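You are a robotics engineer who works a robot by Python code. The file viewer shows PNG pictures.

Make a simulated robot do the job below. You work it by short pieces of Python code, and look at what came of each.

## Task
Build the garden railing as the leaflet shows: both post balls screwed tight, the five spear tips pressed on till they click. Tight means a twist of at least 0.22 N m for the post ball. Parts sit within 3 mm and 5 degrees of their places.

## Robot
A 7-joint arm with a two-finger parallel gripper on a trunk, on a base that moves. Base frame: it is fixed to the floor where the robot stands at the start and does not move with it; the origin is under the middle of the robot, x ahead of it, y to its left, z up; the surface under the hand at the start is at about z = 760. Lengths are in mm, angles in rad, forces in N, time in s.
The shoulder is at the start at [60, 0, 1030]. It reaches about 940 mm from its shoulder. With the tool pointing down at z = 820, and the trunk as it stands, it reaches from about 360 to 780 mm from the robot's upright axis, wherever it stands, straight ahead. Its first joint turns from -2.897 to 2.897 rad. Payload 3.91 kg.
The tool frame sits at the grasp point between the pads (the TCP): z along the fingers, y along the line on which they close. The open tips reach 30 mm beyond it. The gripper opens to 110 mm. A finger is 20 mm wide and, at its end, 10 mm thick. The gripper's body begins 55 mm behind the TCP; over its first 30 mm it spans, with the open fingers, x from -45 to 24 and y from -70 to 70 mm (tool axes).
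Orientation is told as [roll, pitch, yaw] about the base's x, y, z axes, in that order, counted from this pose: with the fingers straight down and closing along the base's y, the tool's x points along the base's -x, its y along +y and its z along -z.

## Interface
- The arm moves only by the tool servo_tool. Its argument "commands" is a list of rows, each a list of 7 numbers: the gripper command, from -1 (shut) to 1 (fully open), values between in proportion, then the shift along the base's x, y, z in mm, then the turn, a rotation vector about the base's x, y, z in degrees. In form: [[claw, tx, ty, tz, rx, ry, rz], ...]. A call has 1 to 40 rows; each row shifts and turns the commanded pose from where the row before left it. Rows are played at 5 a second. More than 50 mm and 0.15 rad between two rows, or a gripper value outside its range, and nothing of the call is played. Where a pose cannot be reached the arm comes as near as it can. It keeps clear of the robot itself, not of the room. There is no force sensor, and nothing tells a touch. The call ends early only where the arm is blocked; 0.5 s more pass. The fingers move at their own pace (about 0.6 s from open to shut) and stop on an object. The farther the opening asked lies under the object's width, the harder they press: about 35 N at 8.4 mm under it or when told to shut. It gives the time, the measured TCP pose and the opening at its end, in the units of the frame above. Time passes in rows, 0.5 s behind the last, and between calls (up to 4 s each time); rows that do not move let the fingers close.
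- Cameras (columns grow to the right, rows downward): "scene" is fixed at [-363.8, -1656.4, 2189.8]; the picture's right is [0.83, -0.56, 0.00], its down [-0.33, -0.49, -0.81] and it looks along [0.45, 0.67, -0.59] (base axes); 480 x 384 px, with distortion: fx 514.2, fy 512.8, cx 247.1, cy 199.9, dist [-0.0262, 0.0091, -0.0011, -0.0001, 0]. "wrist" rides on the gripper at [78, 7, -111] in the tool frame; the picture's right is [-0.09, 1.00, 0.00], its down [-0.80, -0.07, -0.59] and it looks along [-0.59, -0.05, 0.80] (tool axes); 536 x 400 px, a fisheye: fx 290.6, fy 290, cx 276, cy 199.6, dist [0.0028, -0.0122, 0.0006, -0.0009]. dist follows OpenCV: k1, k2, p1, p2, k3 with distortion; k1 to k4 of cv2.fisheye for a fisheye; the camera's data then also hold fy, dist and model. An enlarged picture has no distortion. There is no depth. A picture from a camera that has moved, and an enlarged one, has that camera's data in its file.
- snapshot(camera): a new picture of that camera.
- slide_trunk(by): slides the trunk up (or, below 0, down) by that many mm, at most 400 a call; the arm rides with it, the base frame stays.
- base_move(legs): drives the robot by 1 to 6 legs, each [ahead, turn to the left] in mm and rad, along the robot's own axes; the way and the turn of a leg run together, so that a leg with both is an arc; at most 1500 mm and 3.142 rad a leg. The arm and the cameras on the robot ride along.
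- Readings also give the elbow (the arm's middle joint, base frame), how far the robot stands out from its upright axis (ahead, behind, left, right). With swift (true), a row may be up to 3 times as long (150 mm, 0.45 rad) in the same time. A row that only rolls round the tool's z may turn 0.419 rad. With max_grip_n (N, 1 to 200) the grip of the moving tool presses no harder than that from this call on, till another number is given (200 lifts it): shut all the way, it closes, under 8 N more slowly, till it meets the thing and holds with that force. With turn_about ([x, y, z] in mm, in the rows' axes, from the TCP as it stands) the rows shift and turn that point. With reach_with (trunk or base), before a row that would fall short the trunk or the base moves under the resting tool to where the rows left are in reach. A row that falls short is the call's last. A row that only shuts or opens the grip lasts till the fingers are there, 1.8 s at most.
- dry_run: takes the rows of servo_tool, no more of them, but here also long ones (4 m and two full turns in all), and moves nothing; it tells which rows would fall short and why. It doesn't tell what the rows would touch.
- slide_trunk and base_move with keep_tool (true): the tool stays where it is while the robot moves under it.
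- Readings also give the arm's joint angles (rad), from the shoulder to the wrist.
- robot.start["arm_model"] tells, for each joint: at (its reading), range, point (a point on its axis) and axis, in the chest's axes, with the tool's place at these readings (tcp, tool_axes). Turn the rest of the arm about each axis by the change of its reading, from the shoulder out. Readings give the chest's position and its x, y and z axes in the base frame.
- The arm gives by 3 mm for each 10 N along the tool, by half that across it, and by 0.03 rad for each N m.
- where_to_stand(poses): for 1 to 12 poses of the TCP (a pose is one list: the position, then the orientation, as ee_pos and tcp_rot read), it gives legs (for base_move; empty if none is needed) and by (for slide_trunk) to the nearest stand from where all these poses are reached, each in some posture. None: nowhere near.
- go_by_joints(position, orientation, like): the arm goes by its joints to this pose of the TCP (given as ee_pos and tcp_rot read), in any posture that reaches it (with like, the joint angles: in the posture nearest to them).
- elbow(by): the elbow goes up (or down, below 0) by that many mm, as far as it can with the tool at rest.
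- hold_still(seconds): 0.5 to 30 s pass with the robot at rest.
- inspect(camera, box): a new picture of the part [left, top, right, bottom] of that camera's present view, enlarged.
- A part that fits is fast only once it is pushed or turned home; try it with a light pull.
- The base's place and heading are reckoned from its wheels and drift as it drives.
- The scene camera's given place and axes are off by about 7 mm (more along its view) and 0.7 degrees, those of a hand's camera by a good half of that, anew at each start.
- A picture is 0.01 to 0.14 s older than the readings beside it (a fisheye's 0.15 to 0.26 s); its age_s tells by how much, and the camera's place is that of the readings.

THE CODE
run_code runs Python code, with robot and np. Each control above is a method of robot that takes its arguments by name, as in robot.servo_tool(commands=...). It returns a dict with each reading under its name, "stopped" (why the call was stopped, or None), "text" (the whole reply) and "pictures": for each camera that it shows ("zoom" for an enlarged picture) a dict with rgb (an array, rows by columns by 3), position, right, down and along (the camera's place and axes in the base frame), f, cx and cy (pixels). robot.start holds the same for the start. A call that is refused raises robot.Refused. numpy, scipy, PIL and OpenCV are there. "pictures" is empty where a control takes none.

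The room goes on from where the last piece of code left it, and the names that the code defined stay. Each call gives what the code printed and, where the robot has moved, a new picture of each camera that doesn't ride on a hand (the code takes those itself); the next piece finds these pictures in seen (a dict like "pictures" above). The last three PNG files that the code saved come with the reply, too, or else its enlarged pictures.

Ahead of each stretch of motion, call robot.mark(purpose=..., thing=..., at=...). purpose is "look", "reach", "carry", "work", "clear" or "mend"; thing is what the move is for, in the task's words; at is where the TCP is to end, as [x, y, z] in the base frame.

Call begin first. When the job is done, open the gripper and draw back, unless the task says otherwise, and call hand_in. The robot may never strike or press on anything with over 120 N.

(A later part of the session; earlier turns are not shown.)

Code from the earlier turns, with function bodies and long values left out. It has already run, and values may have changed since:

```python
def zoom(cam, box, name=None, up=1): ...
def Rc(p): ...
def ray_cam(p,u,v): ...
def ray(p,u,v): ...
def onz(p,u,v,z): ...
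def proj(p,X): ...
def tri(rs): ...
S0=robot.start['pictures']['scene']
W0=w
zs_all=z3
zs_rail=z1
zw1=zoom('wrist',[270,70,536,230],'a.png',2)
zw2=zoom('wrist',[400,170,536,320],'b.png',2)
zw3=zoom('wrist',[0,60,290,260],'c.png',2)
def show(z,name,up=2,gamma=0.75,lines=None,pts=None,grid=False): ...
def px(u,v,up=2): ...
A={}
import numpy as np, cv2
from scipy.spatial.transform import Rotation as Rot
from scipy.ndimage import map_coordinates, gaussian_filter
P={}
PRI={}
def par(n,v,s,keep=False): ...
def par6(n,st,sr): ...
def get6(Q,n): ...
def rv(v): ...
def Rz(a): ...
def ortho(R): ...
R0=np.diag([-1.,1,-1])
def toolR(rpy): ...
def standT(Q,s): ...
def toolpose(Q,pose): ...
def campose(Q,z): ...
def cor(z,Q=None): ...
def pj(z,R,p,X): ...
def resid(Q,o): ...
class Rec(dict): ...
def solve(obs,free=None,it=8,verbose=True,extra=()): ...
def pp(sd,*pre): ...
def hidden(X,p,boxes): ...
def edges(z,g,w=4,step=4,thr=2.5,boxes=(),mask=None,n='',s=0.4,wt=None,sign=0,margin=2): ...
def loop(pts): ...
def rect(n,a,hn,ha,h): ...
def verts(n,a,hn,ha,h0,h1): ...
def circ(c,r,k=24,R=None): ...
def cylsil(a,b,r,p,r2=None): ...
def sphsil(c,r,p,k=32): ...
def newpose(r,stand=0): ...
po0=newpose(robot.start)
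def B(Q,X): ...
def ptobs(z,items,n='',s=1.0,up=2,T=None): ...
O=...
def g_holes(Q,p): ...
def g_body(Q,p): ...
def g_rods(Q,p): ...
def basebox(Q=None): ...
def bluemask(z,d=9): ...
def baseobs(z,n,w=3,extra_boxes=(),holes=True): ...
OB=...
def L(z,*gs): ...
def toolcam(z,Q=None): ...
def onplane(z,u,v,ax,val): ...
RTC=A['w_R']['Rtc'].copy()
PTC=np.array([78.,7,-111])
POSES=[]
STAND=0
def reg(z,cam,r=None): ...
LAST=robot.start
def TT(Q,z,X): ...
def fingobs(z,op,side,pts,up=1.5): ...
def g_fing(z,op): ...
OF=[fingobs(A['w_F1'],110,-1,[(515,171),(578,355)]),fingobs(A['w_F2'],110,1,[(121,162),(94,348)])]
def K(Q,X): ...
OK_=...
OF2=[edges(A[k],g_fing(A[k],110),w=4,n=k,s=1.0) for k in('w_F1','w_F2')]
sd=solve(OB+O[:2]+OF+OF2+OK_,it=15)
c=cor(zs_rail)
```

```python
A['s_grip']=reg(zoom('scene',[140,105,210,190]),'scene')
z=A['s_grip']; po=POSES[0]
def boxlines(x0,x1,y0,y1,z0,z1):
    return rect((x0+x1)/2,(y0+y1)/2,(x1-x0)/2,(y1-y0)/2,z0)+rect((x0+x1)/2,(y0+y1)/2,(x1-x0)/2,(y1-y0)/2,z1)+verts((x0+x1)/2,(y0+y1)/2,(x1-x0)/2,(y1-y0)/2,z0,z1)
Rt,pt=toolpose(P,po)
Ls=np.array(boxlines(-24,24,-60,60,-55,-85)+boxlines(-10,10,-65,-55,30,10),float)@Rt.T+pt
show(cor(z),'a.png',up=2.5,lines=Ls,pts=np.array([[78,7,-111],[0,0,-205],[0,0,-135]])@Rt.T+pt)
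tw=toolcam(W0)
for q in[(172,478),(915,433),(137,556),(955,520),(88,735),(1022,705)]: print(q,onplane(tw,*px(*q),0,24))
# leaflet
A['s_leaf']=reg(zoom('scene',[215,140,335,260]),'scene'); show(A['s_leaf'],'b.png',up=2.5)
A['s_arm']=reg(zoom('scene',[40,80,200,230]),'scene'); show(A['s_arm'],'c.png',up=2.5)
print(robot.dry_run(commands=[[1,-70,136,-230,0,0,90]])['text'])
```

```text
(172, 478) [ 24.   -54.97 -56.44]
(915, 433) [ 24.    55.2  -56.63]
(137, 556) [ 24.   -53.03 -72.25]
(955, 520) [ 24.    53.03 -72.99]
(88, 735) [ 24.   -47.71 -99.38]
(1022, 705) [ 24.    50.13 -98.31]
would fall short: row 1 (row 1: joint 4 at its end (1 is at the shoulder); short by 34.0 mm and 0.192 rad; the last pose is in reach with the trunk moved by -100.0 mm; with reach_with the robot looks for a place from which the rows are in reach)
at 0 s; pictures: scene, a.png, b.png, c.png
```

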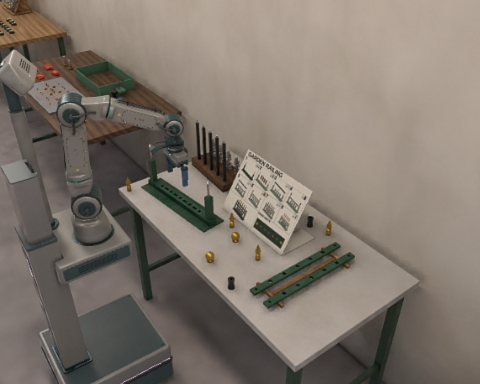

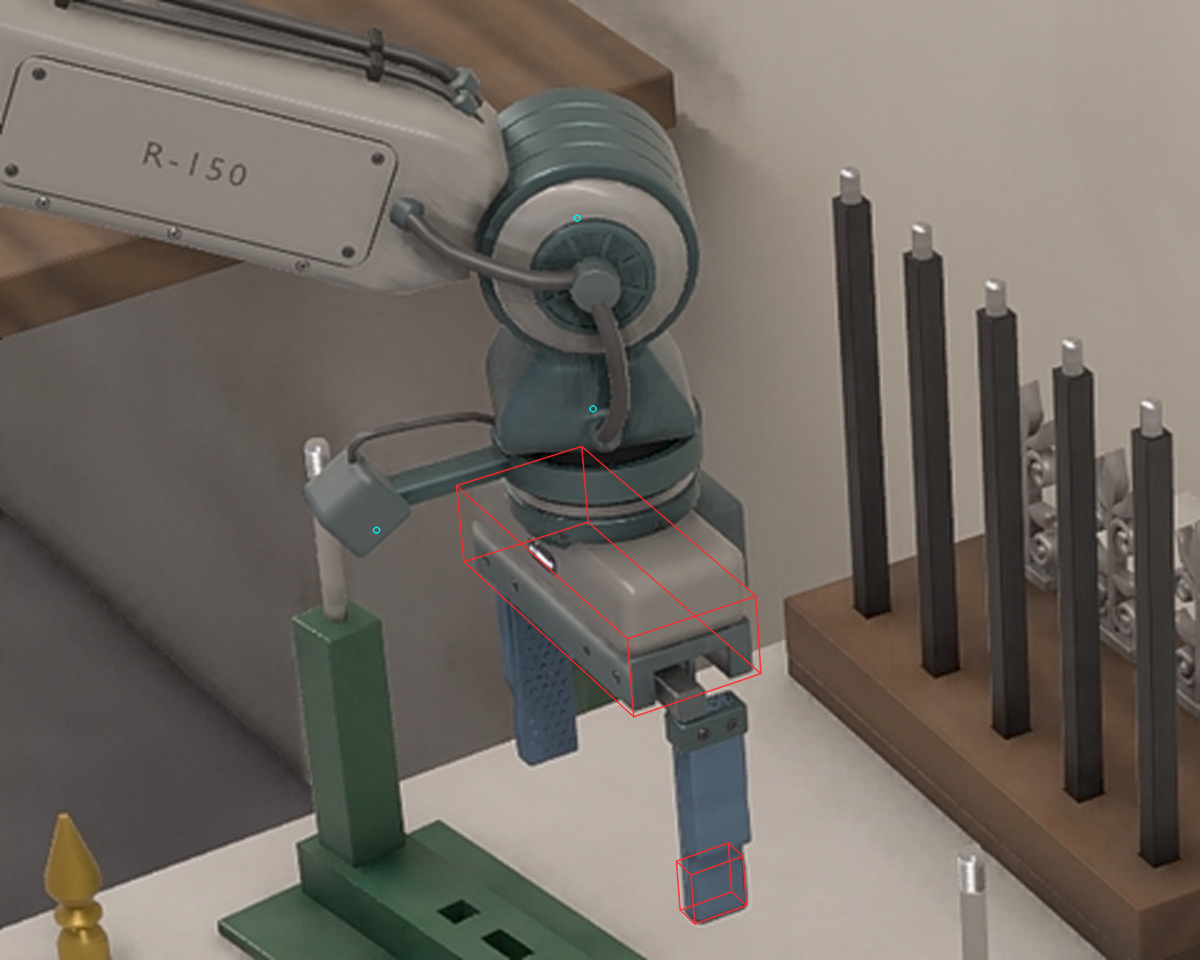

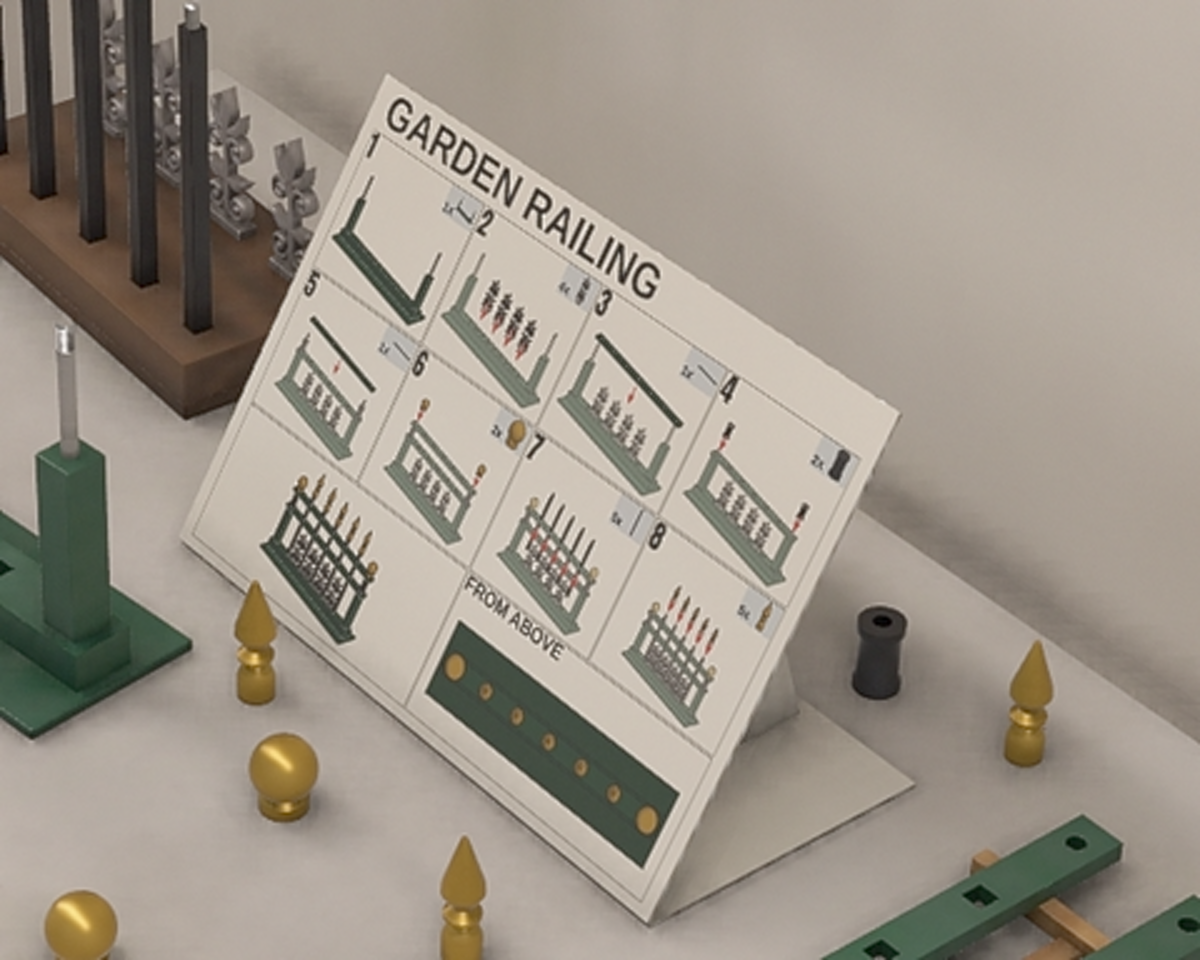

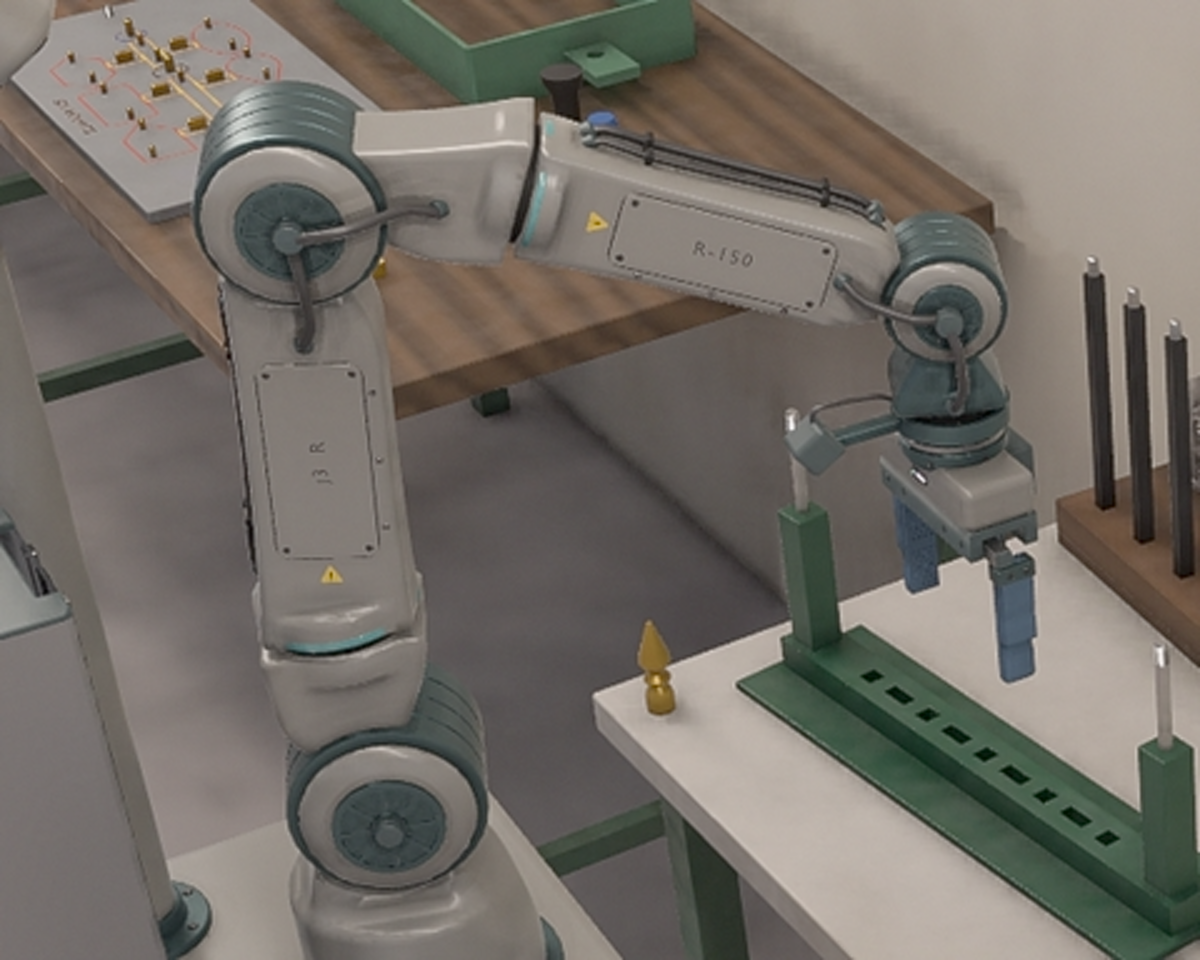

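```python
D=np.radians
CMD=np.array(list(robot.start['ee_pos'])+[0,0,0.]); CMD[:3]=POSES[0]['p']; CLAW=1.0
def claw(op): return float(np.clip(op/55-1,-1,1))
def W(p,yaw,pitch=0,roll=0): return np.array([p[0],p[1],p[2],roll,pitch,yaw],float)
def mkrows(way,start=None,c0=None,smooth=3.0):
    # way: list of (pose6, opening or None, mm per row[, deg per row])
    q=np.append(CMD if start is None else start,CLAW if c0 is None else c0); T=[0.];Q=[q]
    for wp in way:
        q2=np.append(wp[0],q[6] if wp[1] is None else claw(wp[1])); wm=D(wp[3] if len(wp)>3 else 8.0)
        dt=max(np.linalg.norm(q2[:3]-q[:3])/wp[2],np.linalg.norm(q2[3:6]-q[3:6])/wm,0.05)
        T.append(T[-1]+dt);Q.append(q2);q=q2
    T=np.array(T);Q=np.array(Q); n=int(np.ceil(T[-1]+smooth-1e-6)); t=np.arange(n+1)*(T[-1]+smooth)/n
    ts=t[:,None]-np.linspace(0,smooth,31)[None]
    S=np.stack([np.interp(ts,T,Q[:,k]).mean(1) for k in range(7)],1); S[0]=Q[0];S[-1]=Q[-1]
    return S
def torows(S):
    rows=[]
    for a,b in zip(S[:-1],S[1:]):
        w=np.degrees(Rot.from_matrix(toolR(b[3:6])@toolR(a[3:6]).T).as_rotvec())
        rows.append([float(np.clip(b[6],-1,1))]+[float(x) for x in np.r_[b[:3]-a[:3],w]])
    return rows
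def rep(r):
    global LAST
    LAST=r; e=np.array(r['ee_pos'])-CMD[:3]; w=Rot.from_matrix(toolR(r['tcp_rot'])@toolR(CMD[3:]).T).as_rotvec()
    print('t',r['time_s'],'ee',r['ee_pos'],r['tcp_rot'],'err',e,np.round(w*1000,1),'open',r['opening'],'stopped',r['stopped'],'J',np.round(r['joint angles'],2),'chest z',r['chest position'][2])
def play(S,check=True,**kw):
    global CMD,CLAW
    rows=torows(S)
    if check:
        t=robot.dry_run(commands=rows[:40])['text']
        if 'would fall short' in t: raise RuntimeError(t)
    for i in range(0,len(rows),40):
        r=robot.servo_tool(commands=rows[i:i+40],**kw); j=min(i+40,len(rows)); CMD=S[j,:6].copy(); CLAW=S[j,6]
        if r['stopped'] or 'short' in r['text']: rep(r); raise RuntimeError(r['text'])
    rep(r); return r
def go(*way,smooth=3.0,**kw): return play(mkrows(way,smooth=smooth),**kw)
def grip(op,n=1,**kw):
    global CLAW
    CLAW=claw(op); r=robot.servo_tool(commands=[[CLAW,0,0,0,0,0,0]]*n,**kw); rep(r); return r
def mark(purpose,thing,at): robot.mark(purpose=purpose,thing=thing,at=[float(x) for x in at[:3]])
def emu(poses,dx,dy,dz):
    S=[np.append(CMD,1)]+[np.append(p-np.array([dx,dy,dz,0,0,0]),-0.4) for p in poses]
    print(robot.dry_run(commands=torows(np.array(S)))['text'])
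ka=P['k_a'];ba=P['b_a']
for i,(yw,pt_) in {3:(-np.pi/2,0),2:(np.pi/2,D(-10)),1:(np.pi/2,D(-10)),0:(np.pi/2,D(-10))}.items():
    o=K(P,[P['kO'],(1.5-i)*P['kOP'],135]); s=B(P,[0,(1.5-i)*70,126])
    emu([W(o+[0,0,100],yw+ka,pt_),W(o,yw+ka,pt_),W(o+[0,-40*(i==0),255],yw+ka,pt_),W(s+[80,0,265],yw+ba,pt_),W(s+[0,0,100],yw+ba,pt_),W(s,yw+ba,pt_)],160,0,120)
c=cor(A['s_leaf'])
bl=onz(c,*px(181,541,2.5),P['tz']);br=onz(c,*px(650,924,2.5),P['tz']); u=(br-bl)/np.linalg.norm(br-bl)
for q,b in(((387,74),bl),((897,412),br)):
    o,d=ray(c,*px(*q,2.5)); print(b,o+d*((b-o)@u)/(d@u))
for n,q in dict(foot=(915,783),sp2=(877,686),tip4=(1024,754),tip2=(256,692),ball1=(285,806)).items(): print(n,onz(c,*px(*q,2.5),P['tz']))
```

```text
every row is in reach
every row is in reach
every row is in reach
every row is in reach
[661.15 -26.76 760.88] [ 809.68  -19.55 1023.09]
[ 681.42 -444.61  760.88] [ 827.35 -437.53 1023.39]
foot [ 870.68 -435.94  760.88]
sp2 [ 908.92 -359.96  760.88]
tip4 [ 936.43 -450.92  760.88]
tip2 [ 619.16 -168.99  760.88]
ball1 [ 577.77 -259.34  760.88]
at 0 s; pictures: scene
```

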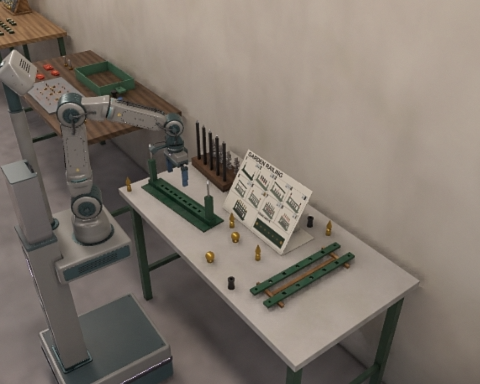

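```python
o3=K(P,[P['kO'],-1.5*P['kOP'],135])
mark('reach','ornament',o3)
r=robot.slide_trunk(by=120); print(r['text'])
r=robot.base_move(legs=[[160,0]]); print(r['text'])
STAND=1; par('st1_x',0,5);par('st1_y',0,5);par('st1_a',0,0.01)
LAST=r
A['w1']=reg(robot.snapshot(camera='wrist')['pictures']['wrist'],'wrist'); po=POSES[-1]
print(po['p'],Rot.from_matrix(po['R']@R0).as_euler('xyz')*1000)
CMD=np.r_[po['p'],0,0,Rot.from_matrix(po['R']@R0).as_euler('xyz')[2]]
show(A['w1'],'a.png')
```

```text
time_s: 2.0
ee_pos: [387.0, -137.2, 1234.6]
tcp_rot: [0.0, -0.002, 0.0]
opening: 110.0
joint angles: [0.318, -0.058, -0.073, 2.0, -0.005, 1.199, -0.389]
elbow: [75.6, -6.6, 1532.2]
trunk travel left (down, up): [-595.0, 15.0]
robot x, y, heading: [1.0, 2.0, -0.004]
stands out: [439.0, 250.0, 258.0, 258.0]
chest position: [0.1, -0.6, 1149.2]
chest axes: [[1.0, 0.0, 0.0], [0.0, 1.0, -0.0001], [0.0, 0.0001, 1.0]]
time_s: 3.7
ee_pos: [548.4, -138.0, 1234.3]
tcp_rot: [0.0, -0.002, 0.0]
opening: 110.0
joint angles: [0.318, -0.058, -0.073, 2.0, -0.005, 1.199, -0.389]
elbow: [233.8, -8.3, 1531.7]
trunk travel left (down, up): [-595.0, 15.0]
robot x, y, heading: [159.9, 0.1, -0.003]
stands out: [440.0, 250.0, 258.0, 258.0]
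chest position: [159.0, -0.6, 1149.6]
chest axes: [[1.0, -0.0009, -0.0005], [0.0009, 1.0, 0.0], [0.0005, 0.0, 1.0]]
[ 547.93 -137.43 1234.59] [-0.92 -1.07  0.88]
at 4 s; pictures: scene, a.png
```

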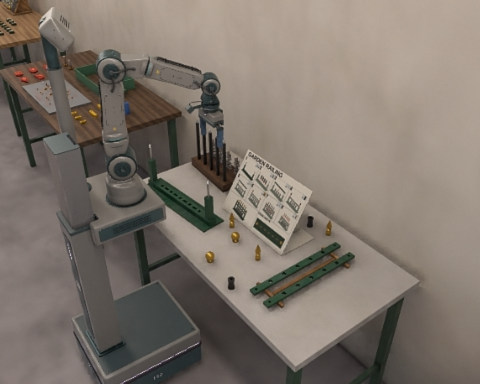

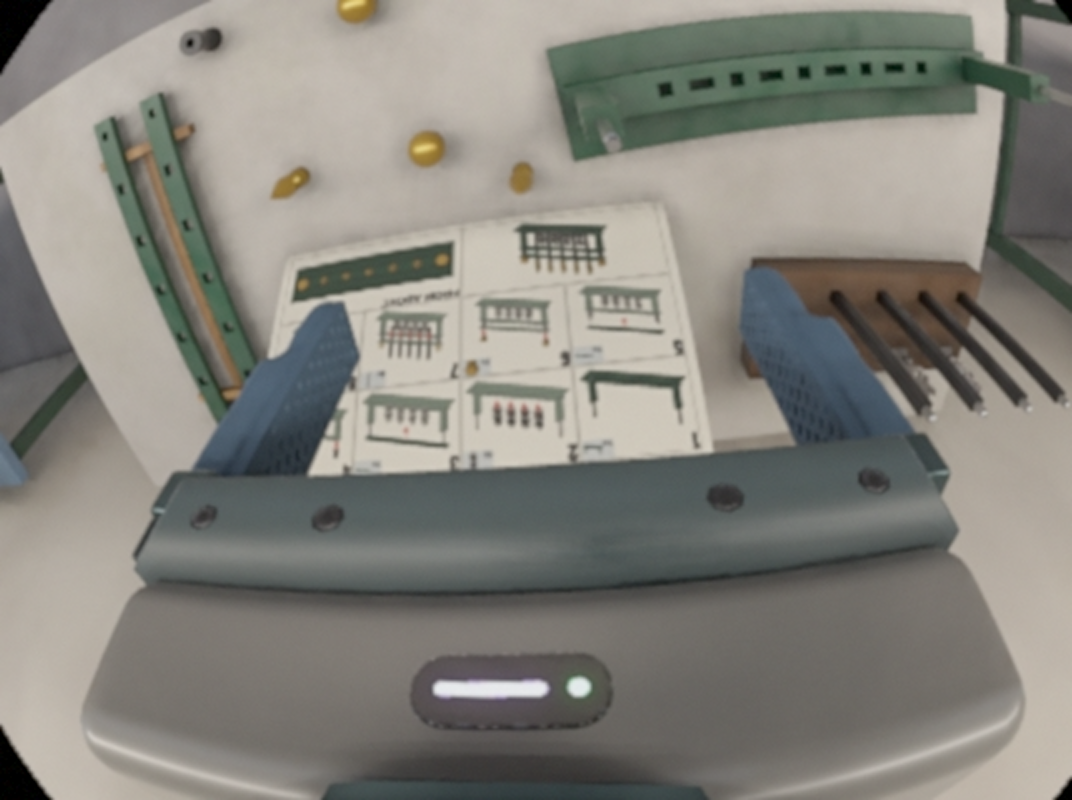

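```python
def snap(): 
    global SN
    SN=reg(robot.snapshot(camera='wrist')['pictures']['wrist'],'wrist'); return SN
def zw(X,m=6,minsz=40,tool=False):
    q=proj(toolcam(SN) if tool else cor(SN),X); lo=q.min(0)-m; hi=q.max(0)+m; c=(lo+hi)/2; h=np.maximum((hi-lo)/2,minsz/2)
    box=[max(0,c[0]-h[0]),max(0,c[1]-h[1]),min(536,c[0]+h[0]),min(400,c[1]+h[1])]
    return reg(zoom('wrist',box),'wrist')
def zs(X,m=4,minsz=40):
    q=proj(cor(S0),X); lo=q.min(0)-m; hi=q.max(0)+m; c=(lo+hi)/2; h=np.maximum((hi-lo)/2,[minsz/2,minsz*.4])
    return reg(zoom('scene',[c[0]-h[0],c[1]-h[1],c[0]+h[0],c[1]+h[1]]),'scene')
SN=A['w1']
A['w1R']=zw(B(P,[[-60,-240,0],[60,-240,0],[0,-20,30],[0,-210,235]]))
A['w1L']=zw(B(P,[[-60,240,0],[60,240,0],[0,0,30],[0,210,150]]))
A['w1K']=zw(K(P,[[-30,155,0],[-30,-155,0],[0,124,265],[0,-62,265]]))
A['w1r1']=zw([[450,-540,780],[450,-660,780],[700,-530,780],[700,-650,780]])
A['w1r2']=zw([[900,-520,780],[900,-640,780],[660,-530,780],[660,-650,780]])
A['w1p']=zw([[620,-150,760],[580,-430,830],[400,-500,800],[400,-290,800]])
for w_ in(8,4,3):
    OB1=baseobs(A['w1R'],'1R',w=w_)+baseobs(A['w1L'],'1L',w=w_)
    sd=solve(OB+O[:2]+OF+OF2+OK_+OB1,verbose=False)
print([ (o['n'],round(float(np.median(np.abs(resid(P,o)))*o['s']),2)) for o in OB1]); pp(sd,'b_','tz','st','wc','dHP','dPZ','dRZ','dBH','dPS')
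def g_rack(Q,p):
    S=loop([(-Q['kF'],-Q['kL'],Q['kH']),(-Q['kF'],Q['kL'],Q['kH']),(Q['kBk'],Q['kL'],Q['kH']),(Q['kBk'],-Q['kL'],Q['kH'])])
    for s in(1,-1): S+=[((-Q['kF'],s*Q['kL'],0),(-Q['kF'],s*Q['kL'],Q['kH']))]
    return K(Q,S)
def g_kbars(idx):
    def g(Q,p):
        S=[]
        for i in idx: S+=verts(0,(2-i)*Q['kP'],Q['kB'],Q['kB'],Q['kH'],Q['kZ'])+rect(0,(2-i)*Q['kP'],Q['kB'],Q['kB'],Q['kZ'])
        return K(Q,S)
    return g
par('kBk',108,10)
def barbox(idx=range(5)): return [(Rz(P['k_a']),K(P,[0,(2-i)*P['kP'],P['kZ']/2]),[P['kB'],P['kB'],P['kZ']/2]) for i in idx]
def rackbox(): return [(Rz(P['k_a']),K(P,[(P['kBk']-P['kF'])/2,0,P['kH']/2]),[(P['kBk']+P['kF'])/2,P['kL'],P['kH']/2])]
show(cor(A['w1K']),'a.png',lines=L(A['w1K'],g_rack,g_kbars(range(5))))
show(cor(A['w1R']),'b.png',up=1.5,lines=L(A['w1R'],g_holes,g_rods),pts=B(P,[[0,-210,P['dRZ']]]))
```

```text
[('1Rb', 0.21), ('1Rr', 0.17), ('1Rh', 0.09), ('1Lb', 0.26), ('1Lr', 0.21), ('1Lh', 0.21)]
b_a=0.1548±0.0018  b_x=516.84±0.98  b_y=111.88±0.88  dBH=31.77±0.73  dHP=69.96±0.19  dPS=210.05±0.57  dPZ=147.03±0.80  dRZ=232.36±1.14  st1_a=-0.0007±0.0022  st1_x=0.12±0.93  st1_y=1.09±1.25  tz=760.93±1.63  wc0=-3.91±0.40  wc1=1.00±0.20  wc2=0.73±0.83  wc3=-0.0059±0.0010  wc4=0.0052±0.0012  wc5=-0.0026±0.0005
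at 4 s; pictures: a.png, b.png
```

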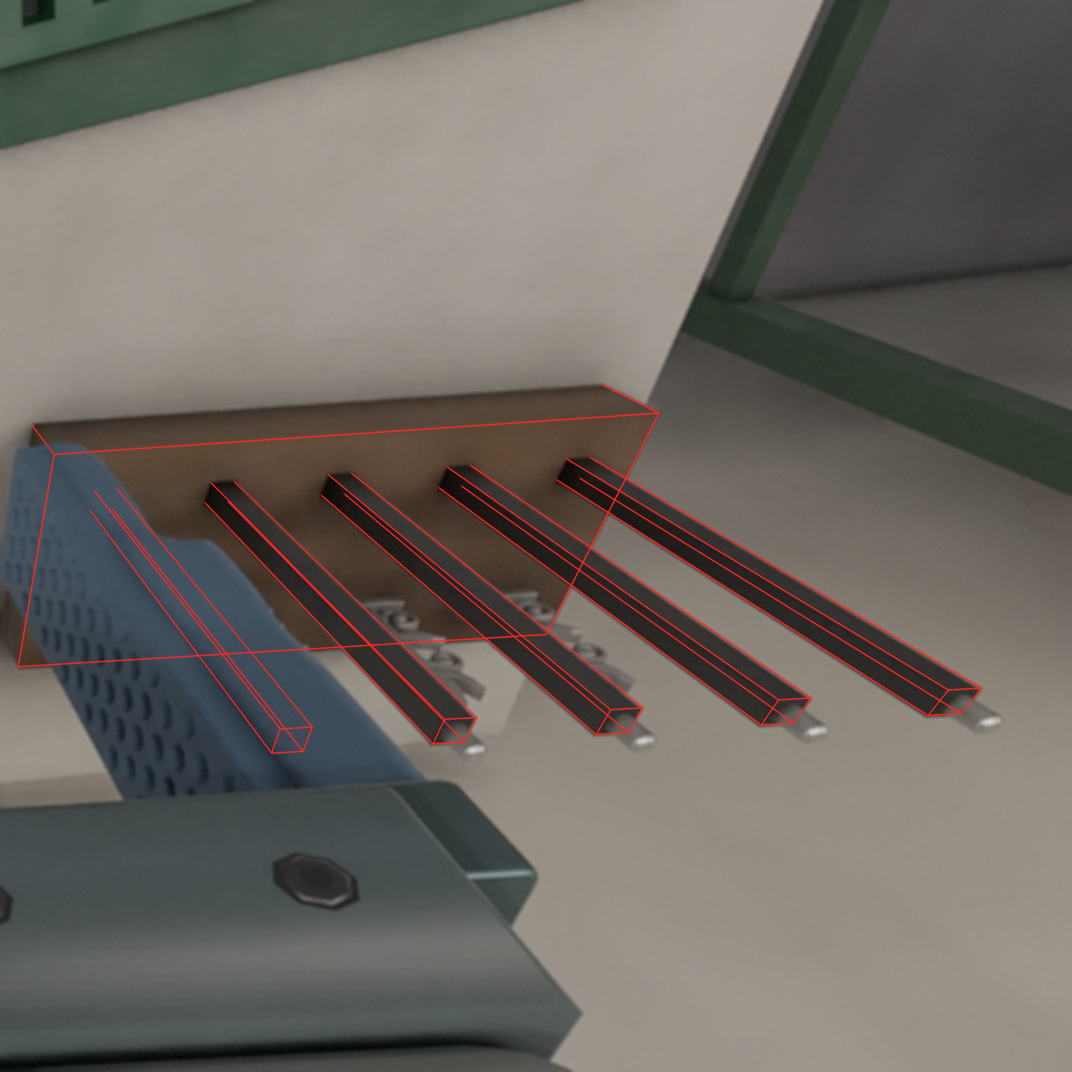

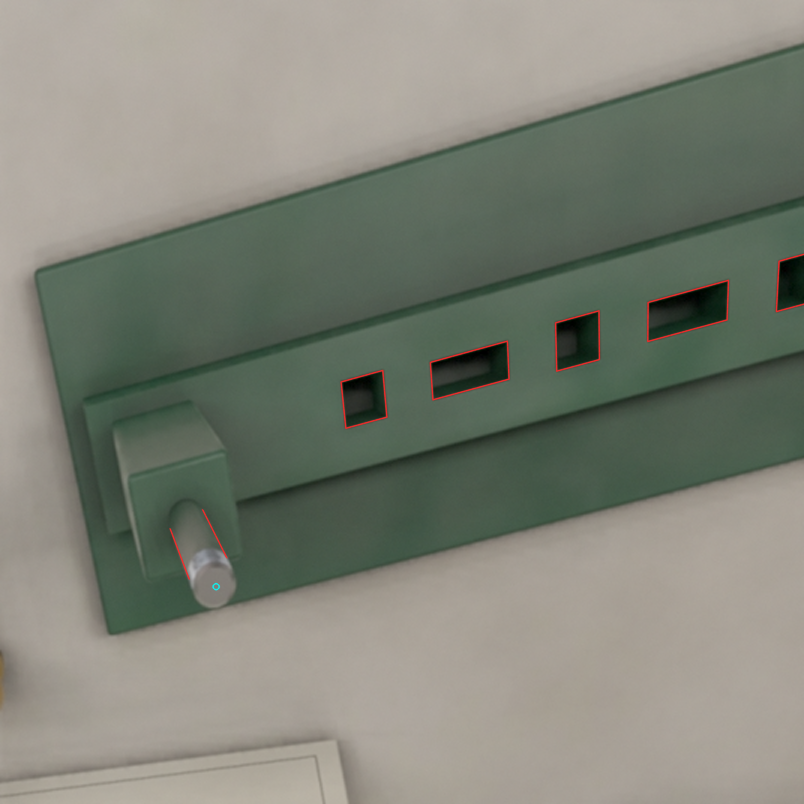

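```python
def odo(pose,s=None):
    s=STAND if s is None else s; R,t=standT(P,s); q=np.array(pose,float); q[:3]=R.T@(q[:3]-t); q[5]-=(P[f'st{s}_a'] if s else 0); return q
def wld(pose):
    R,t=standT(P,STAND); q=np.array(pose,float); q[:3]=R@q[:3]+t; q[5]+=P[f'st{STAND}_a']; return q
def rpy(R): return Rot.from_matrix(R@R0).as_euler('xyz')
def picerr():
    po=SN['pose']; print('pic-cmd',po['p']-CMD[:3],np.round(Rot.from_matrix(po['R']@toolR(CMD[3:]).T).as_rotvec()*1000,1))
o3=K(P,[P['kO'],-1.5*P['kOP'],135]); y3=-np.pi/2+P['k_a']
mark('reach','ornament',o3)
go((odo(W(o3+[0,0,175],y3)),36,42))
snap(); picerr(); A['w2']=SN
A['w2o']=zw(K(P,[[60,-150,40],[100,-150,40],[80,-70,40],[80,-111,145]]))
A['w2b']=zw(K(P,[[-30,-155,40],[-30,150,40],[0,-124,265],[110,150,40]]))
show(SN,'a.png'); show(cor(A['w2o']),'b.png',pts=K(P,[[P['kO'],-1.5*P['kOP'],P['kOZ']]])); show(cor(A['w2b']),'c.png',up=1.5,lines=L(A['w2b'],g_rack,g_kbars(range(5))))
```

```text
t 7.2 ee [838.9, 119.2, 1070.6] [0.001, -0.003, -1.587] err [-1.28  1.8  -0.33] [-3.  -1.  -5.3] open 37.1 stopped None J [-0.25  0.8  -0.1   1.21  0.08  1.14  1.73] chest z 1149.6
pic-cmd [-1.78  2.87  0.53] [-5.9  0.5 -5.1]
at 7 s; pictures: scene, a.png, b.png, c.png
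```

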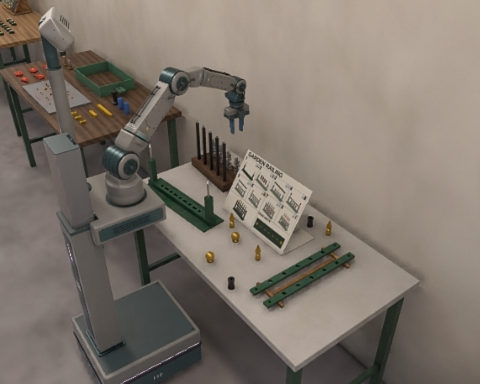

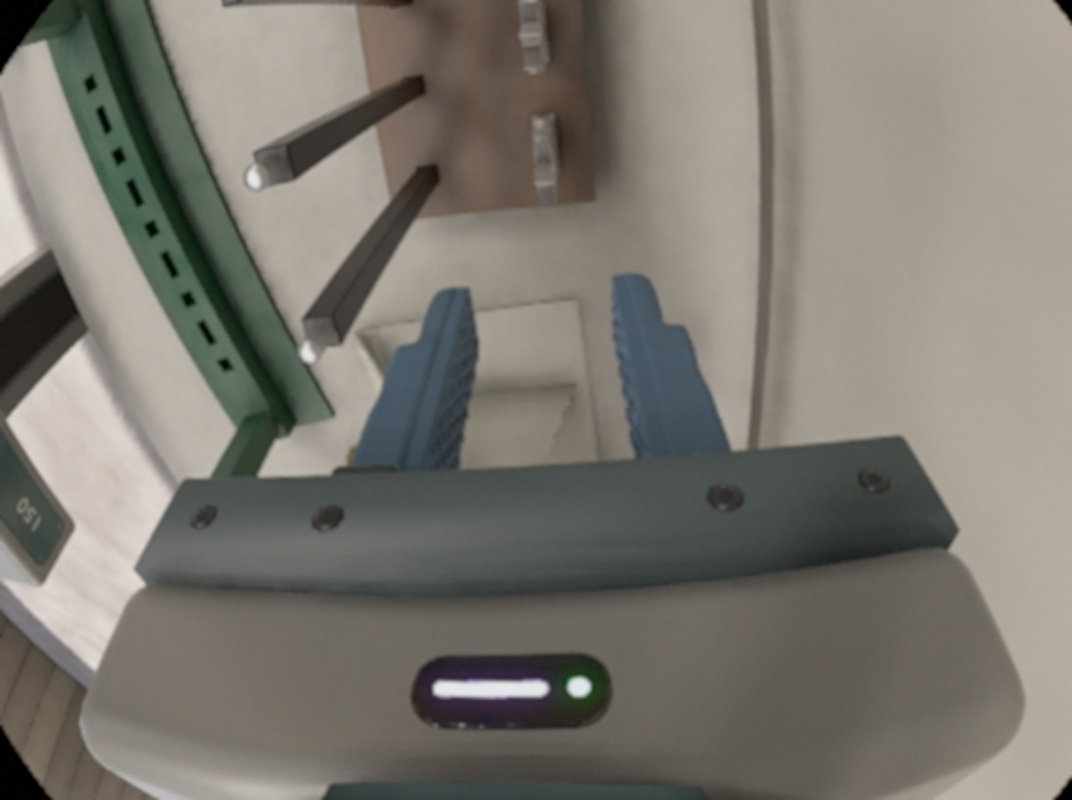

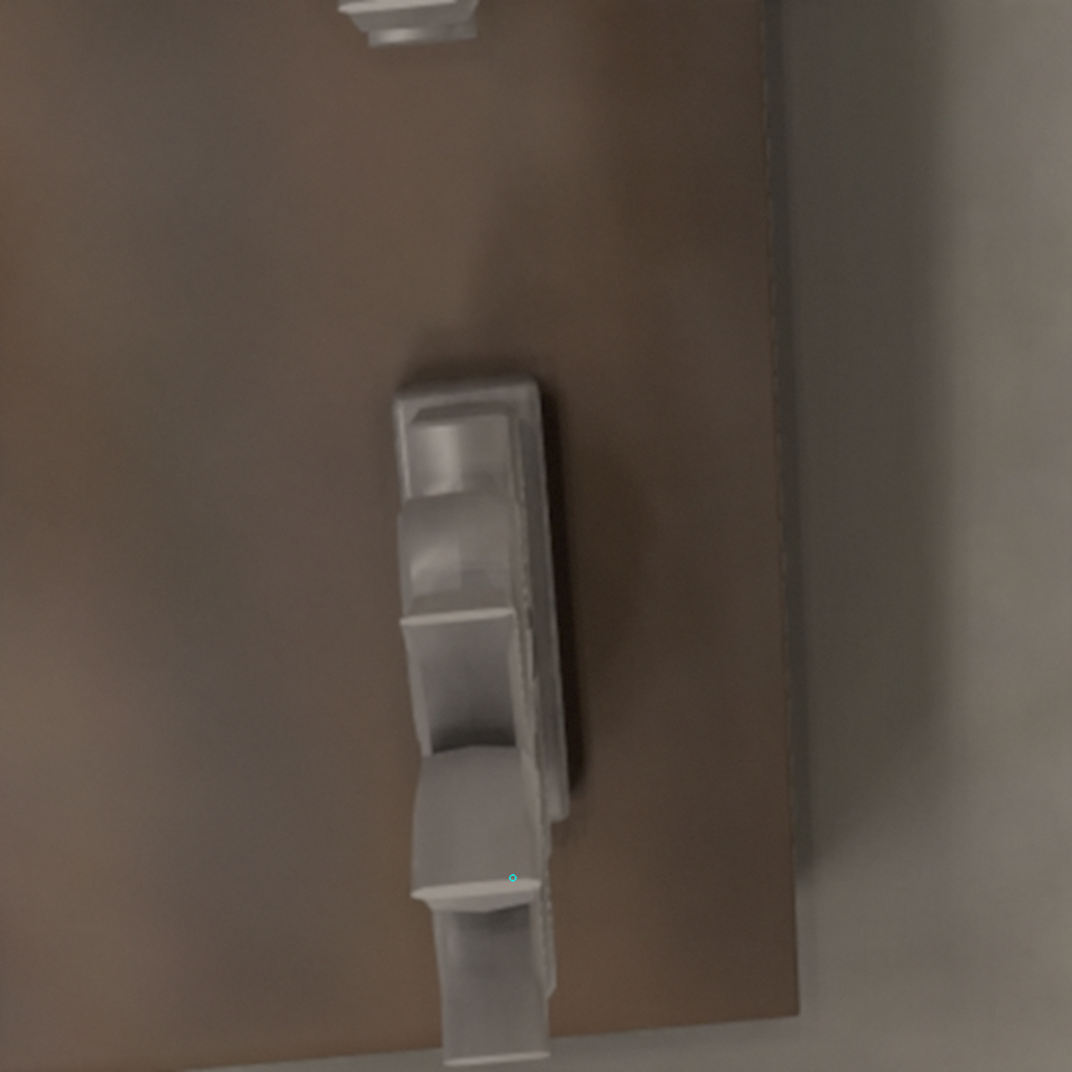

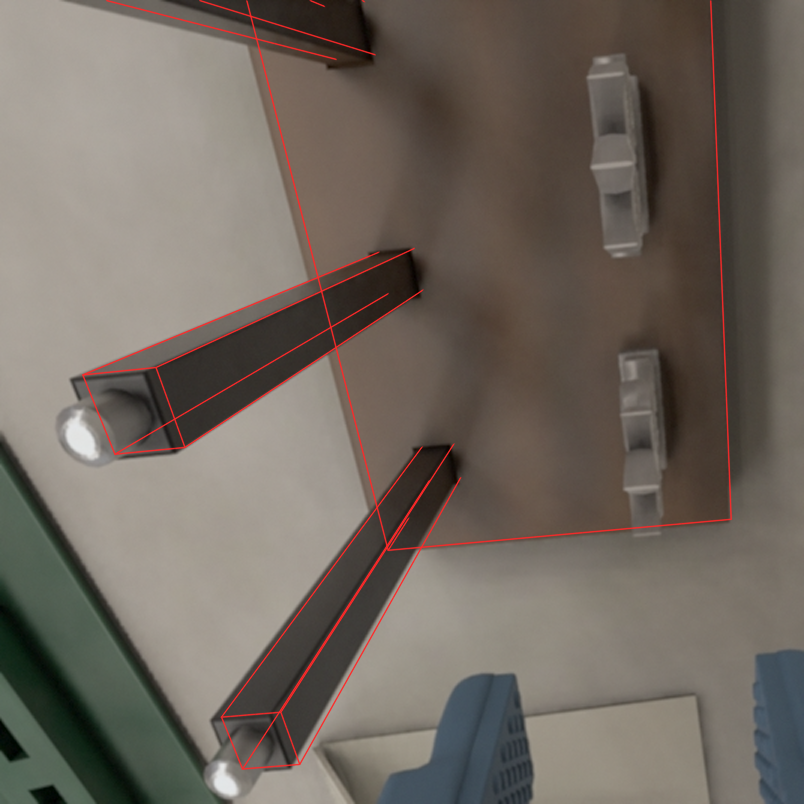

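```python
A['w2B']=zw(B(P,[[0,150,30],[0,-150,30],[0,-210,150]]))
A['w2f']=zw([[12,-30,32],[-12,30,32],[-12,30,-20],[-12,-30,-20]],tool=True)
for n,v,s in [('oA',20,5),('oZ',82,10),('oT',4.3,1),('oPT',6.5,2),('oPL',22,4),('oPH',7,3)]: par(n,v,s)
def ornpt(i,t,a,z): return f'kO+({t}),{1.5-i}*kOP+({a}),{z}'
OK2=[ptobs(A['w2o'],[(ornpt(3,'-kOT',0,'kOZ'),(412,892)),(ornpt(3,'kOT',0,'kOZ'),(541,883)),(ornpt(3,'-oT','oA','kH+oZ'),(401,623)),(ornpt(3,'oT','oA','kH+oZ'),(515,614)),(ornpt(3,'-oT','-oA','kH+oZ'),(444,1062)),(ornpt(3,'oT','-oA','kH+oZ'),(550,1055)),(ornpt(3,'-oPT','oPL','kH+oPH'),(392,394)),(ornpt(3,'oPT','oPL','kH+oPH'),(538,384)),(ornpt(3,'oPT','-oPL','kH+oPH'),(567,821)),('kBk,-kL,kH',(800,1015))],'w2o',T=K,s=1.5),
 ptobs(A['s_orn'],[(ornpt(2,'-oT','-oA','kH+oZ'),(476,326)),(ornpt(2,'oT','-oA','kH+oZ'),(496,318)),(ornpt(3,'-oT','-oA','kH+oZ'),(591,418)),(ornpt(3,'oT','-oA','kH+oZ'),(612,410)),(ornpt(3,'-oT','oA','kH+oZ'),(539,374)),(ornpt(2,'oPT','-oPL','kH'),(509,530)),(ornpt(2,'-oPT','-oPL','kH'),(476,542))],'so',T=K),
 ptobs(A['w2b'],[(ornpt(2,'-kOT',0,'kOZ'),(591,167)),(ornpt(2,'kOT',0,'kOZ'),(636,164)),('-kB,-kP+kB,kZ',(70,380)),('kB,-kP-kB,kZ',(181,452)),('-kB,-2*kP+kB,kZ',(211,719)),('kB,-2*kP-kB,kZ',(291,768))],'w2b',T=K,up=1.5)]
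OKP=OK_+OK2
sd=solve(OB+O[:2]+OF+OF2+OKP+OB1,verbose=False)
def rackobs(z,n,idx=range(5),w=3):
    m=bluemask(z); bx=barbox(idx)+rackbox()
    return [o for o in[edges(z,g_rack,w=w,boxes=bx,mask=m,n=n+'k',s=.6,step=6),edges(z,g_kbars(idx),w=w,boxes=bx,mask=m,n=n+'bars',s=.5,step=6,thr=6)] if len(o['uv'])>3]
for w_ in(5,3):
    OKE=rackobs(A['w1K'],'1K',w=w_)+rackobs(A['w2b'],'2b',w=w_)+rackobs(A['s_rack'],'s',w=w_)
    OB2=baseobs(A['w2B'],'2B',w=w_,extra_boxes=barbox())
    ALL=OB+O[:2]+OF+OF2+OKP+OB1+OKE+OB2
    sd=solve(ALL,verbose=w_==3)
pp(sd,'b_','tz','st','wc','k','o','dHP','n')
tc=toolcam(A['w2f']); show(tc,'a.png',up=1.5,lines=np.array([((x,y,30),(x,y,-20)) for x in(-9.66,9.66) for y in(-18,18)]+[((-9.66,y,29.5),(9.66,y,29.5)) for y in(-18,18)]))
o3=K(P,[P['kO'],-1.5*P['kOP'],135]); Rt,pt=toolpose(P,SN['pose']); print(o3,pt,rpy(Rt)*1000,wld(CMD))
```

```text
res px: s_Lb:0.31(247) s_Lr:0.23(26) s_Lh:0.07(71) s_Rb:0.24(352) s_Rr:0.07(34) s_Rh:0.05(122) w_Rb:0.30(432) w_Rr:0.14(66) w_Rh:0.08(78) w_Mb:0.32(380) w_Mh:0.12(237) w_Lb:0.41(369) w_Lr:0.53(8) w_Lh:0.05(77) sL:0.53(11) sR:0.76(12) fing:0.81(2) fing:0.84(2) w_F1:0.05(88) w_F2:0.14(80) rack:0.40(14) wbar:0.42(10) orn:0.33(8) w2o:0.33(10) so:0.29(7) w2b:1.18(6) 1Rb:0.27(542) 1Rr:0.16(16) 1Rh:0.10(176) 1Lb:0.28(215) 1Lr:0.22(34) 1Lh:0.20(48) 1Kk:0.36(41) 1Kbars:0.25(260) 2bk:0.10(129) 2bbars:0.27(273) sk:0.28(81) sbars:0.14(336) 2Bb:0.24(370) 2Bh:0.25(178)
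b_a=0.1556±0.0018  b_x=515.21±0.77  b_y=110.48±0.68  dHP=69.57±0.11  kB=6.17±0.02  kBk=109.22±0.22  kF=29.76±0.10  kH=40.01±0.55  kL=154.10±0.25  kO=79.81±0.16  kOP=73.74±0.14  kOT=4.92±0.13  kOZ=139.43±0.62  kP=61.62±0.11  kT=262.92±0.70  kZ=249.36±0.66  k_a=-0.0107±0.0019  k_x=759.34±1.02  k_y=229.30±1.01  n0_0=-0.05±0.50  n0_1=-0.03±0.50  n0_2=0.38±0.34  n0_3=-0.0004±0.0008  n0_4=0.0004±0.0009  n0_5=-0.0000±0.0017  n1_0=-0.63±0.45  n1_1=0.36±0.44  n1_2=-0.17±0.37  n1_3=0.0012±0.0008  n1_4=-0.0006±0.0009  n1_5=0.0002±0.0009  n2_0=0.63±0.45  n2_1=-0.35±0.44  n2_2=-0.27±0.35  n2_3=0.0011±0.0009  n2_4=0.0004±0.0008  n2_5=0.0021±0.0010  oA=16.85±0.12  oPH=6.62±0.93  oPL=19.90±0.16  oPT=6.84±0.17  oT=4.37±0.11  oZ=87.48±0.36  st1_a=-0.0007±0.0019  st1_x=-0.16±0.82  st1_y=1.16±1.12  tz=763.22±1.02  wc0=-3.81±0.38  wc1=0.95±0.17  wc2=0.43±0.80  wc3=-0.0052±0.0008  wc4=0.0055±0.0010  wc5=-0.0030±0.0005
[837.96 117.84 898.22] [ 838.96  120.48 1071.19] [   -0.8    -4.8 -1585.4] [ 840.11  117.95 1070.93    0.      0.     -1.58]
at 7 s; pictures: a.png
```

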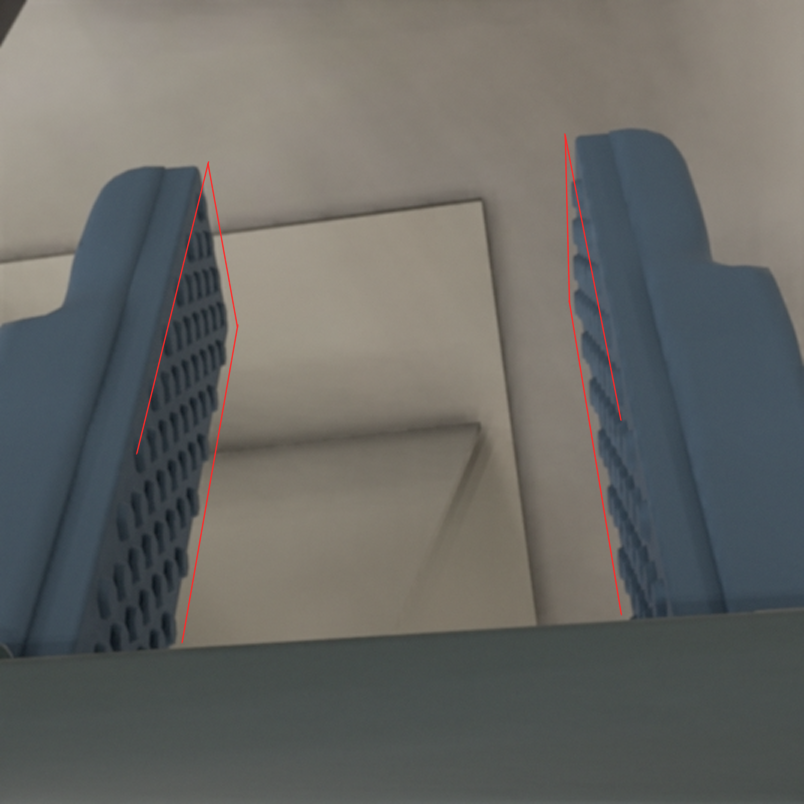

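```python
PRI['fY']=(0.9,0.6); par('op2',36,0.6); PRI['dHP']=(70,0.03); PRI['tz']=(760,2)
zf=A['w2f']
OF3=[dict(z=zf,k='pt',n='f36',s=1.5,uv=np.array([px(199,166,1.5),px(575,136,1.5)]),g=lambda Q,p:TT(Q,zf,[[Q['fW']-.3,s*(Q['op2']/2+Q['fY']),Q['fZ']] for s in(-1,1)]))]
ALL=ALL+OF3
sd=solve(ALL,verbose=False); pp(sd,'b_','tz','st','wc','k','o','d','f')
o3=K(P,[P['kO'],-1.5*P['kOP'],135]); Rt,pt=toolpose(P,SN['pose']); print(o3,pt,rpy(Rt)*1000,wld(CMD))
def cur(po=None):
    Rt,pt=toolpose(P,po or SN['pose']); return np.r_[pt,rpy(Rt)]
def wrap(d): d=np.array(d,float); d[5]=(d[5]+np.pi)%(2*np.pi)-np.pi; return d
def rel(target,now=None):
    # command that brings the tool (now at 'now', world) to 'target' (world)
    d=wrap(np.array(target)-(cur() if now is None else now)); d[:3]=standT(P,STAND)[0].T@d[:3]; return CMD+d
y3=-np.pi/2+P['k_a']
tg=W(o3+[0,0,38],y3); print(rel(tg)-CMD)
go((rel(tg),30,35))
snap(); picerr()
A['w3o']=zw(K(P,[[60,-150,40],[100,-150,40],[80,-80,40],[80,-111,145],[80,-135,135]]))
A['w3b']=zw(K(P,[[-30,-155,40],[-30,0,40],[0,-124,200],[110,0,40],[110,-155,40]]))
show(SN,'a.png',up=1.5); show(cor(A['w3o']),'b.png',pts=K(P,[[P['kO']+s*P['kOT'],-1.5*P['kOP'],P['kOZ']] for s in(-1,1)]))
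```

```text
b_a=0.1557±0.0018  b_x=514.81±0.78  b_y=112.14±0.57  dBH=32.59±0.54  dBL=231.89±0.17  dBW=19.94±0.03  dHP=69.98±0.03  dHS=6.91±0.01  dPH=13.60±0.04  dPL=239.65±0.14  dPS=210.07±0.10  dPT=6.31±0.54  dPW=59.35±0.05  dPZ=148.01±0.56  dRR=4.94±0.02  dRZ=233.65±0.84  dSL=12.55±0.02  dSW=5.48±0.01  fW=9.88±0.08  fY=1.38±0.26  fZ=29.78±0.48  kB=6.21±0.02  kBk=109.90±0.14  kF=29.91±0.09  kH=40.38±0.54  kL=155.02±0.13  kO=80.30±0.12  kOP=74.18±0.09  kOT=4.94±0.13  kOZ=140.40±0.59  kP=61.99±0.07  kT=264.62±0.59  kZ=251.00±0.56  k_a=-0.0106±0.0018  k_x=760.30±0.93  k_y=231.67±0.86  oA=16.95±0.11  oPH=6.61±0.94  oPL=20.02±0.16  oPT=6.89±0.17  oT=4.40±0.11  oZ=88.01±0.33  op2=36.01±0.39  st1_a=-0.0005±0.0019  st1_x=0.98±0.72  st1_y=1.32±1.11  tz=762.93±0.93  wc0=-2.23±0.37  wc1=1.11±0.17  wc2=-2.33±0.78  wc3=-0.0052±0.0008  wc4=0.0056±0.0010  wc5=-0.0030±0.0005
[839.42 119.55 897.93] [ 840.24  121.04 1070.8 ] [   -0.63    -4.71 -1585.36] [ 841.22  118.29 1070.93    0.      0.     -1.58]
[  -0.83   -1.49 -134.87    0.      0.      0.  ]
t 9.1 ee [838.7, 115.3, 937.3] [0.002, 0.003, -1.577] err [-0.65 -0.61  1.24] [-1.7 -1.4  0.7] open 30.6 stopped None J [-0.24  0.97 -0.09  1.28  0.1   0.89  1.7 ] chest z 1149.6
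pic-cmd [-0.98  1.02  0.66] [-3.8 -0.8  3.1]
at 9 s; pictures: scene, a.png, b.png
```

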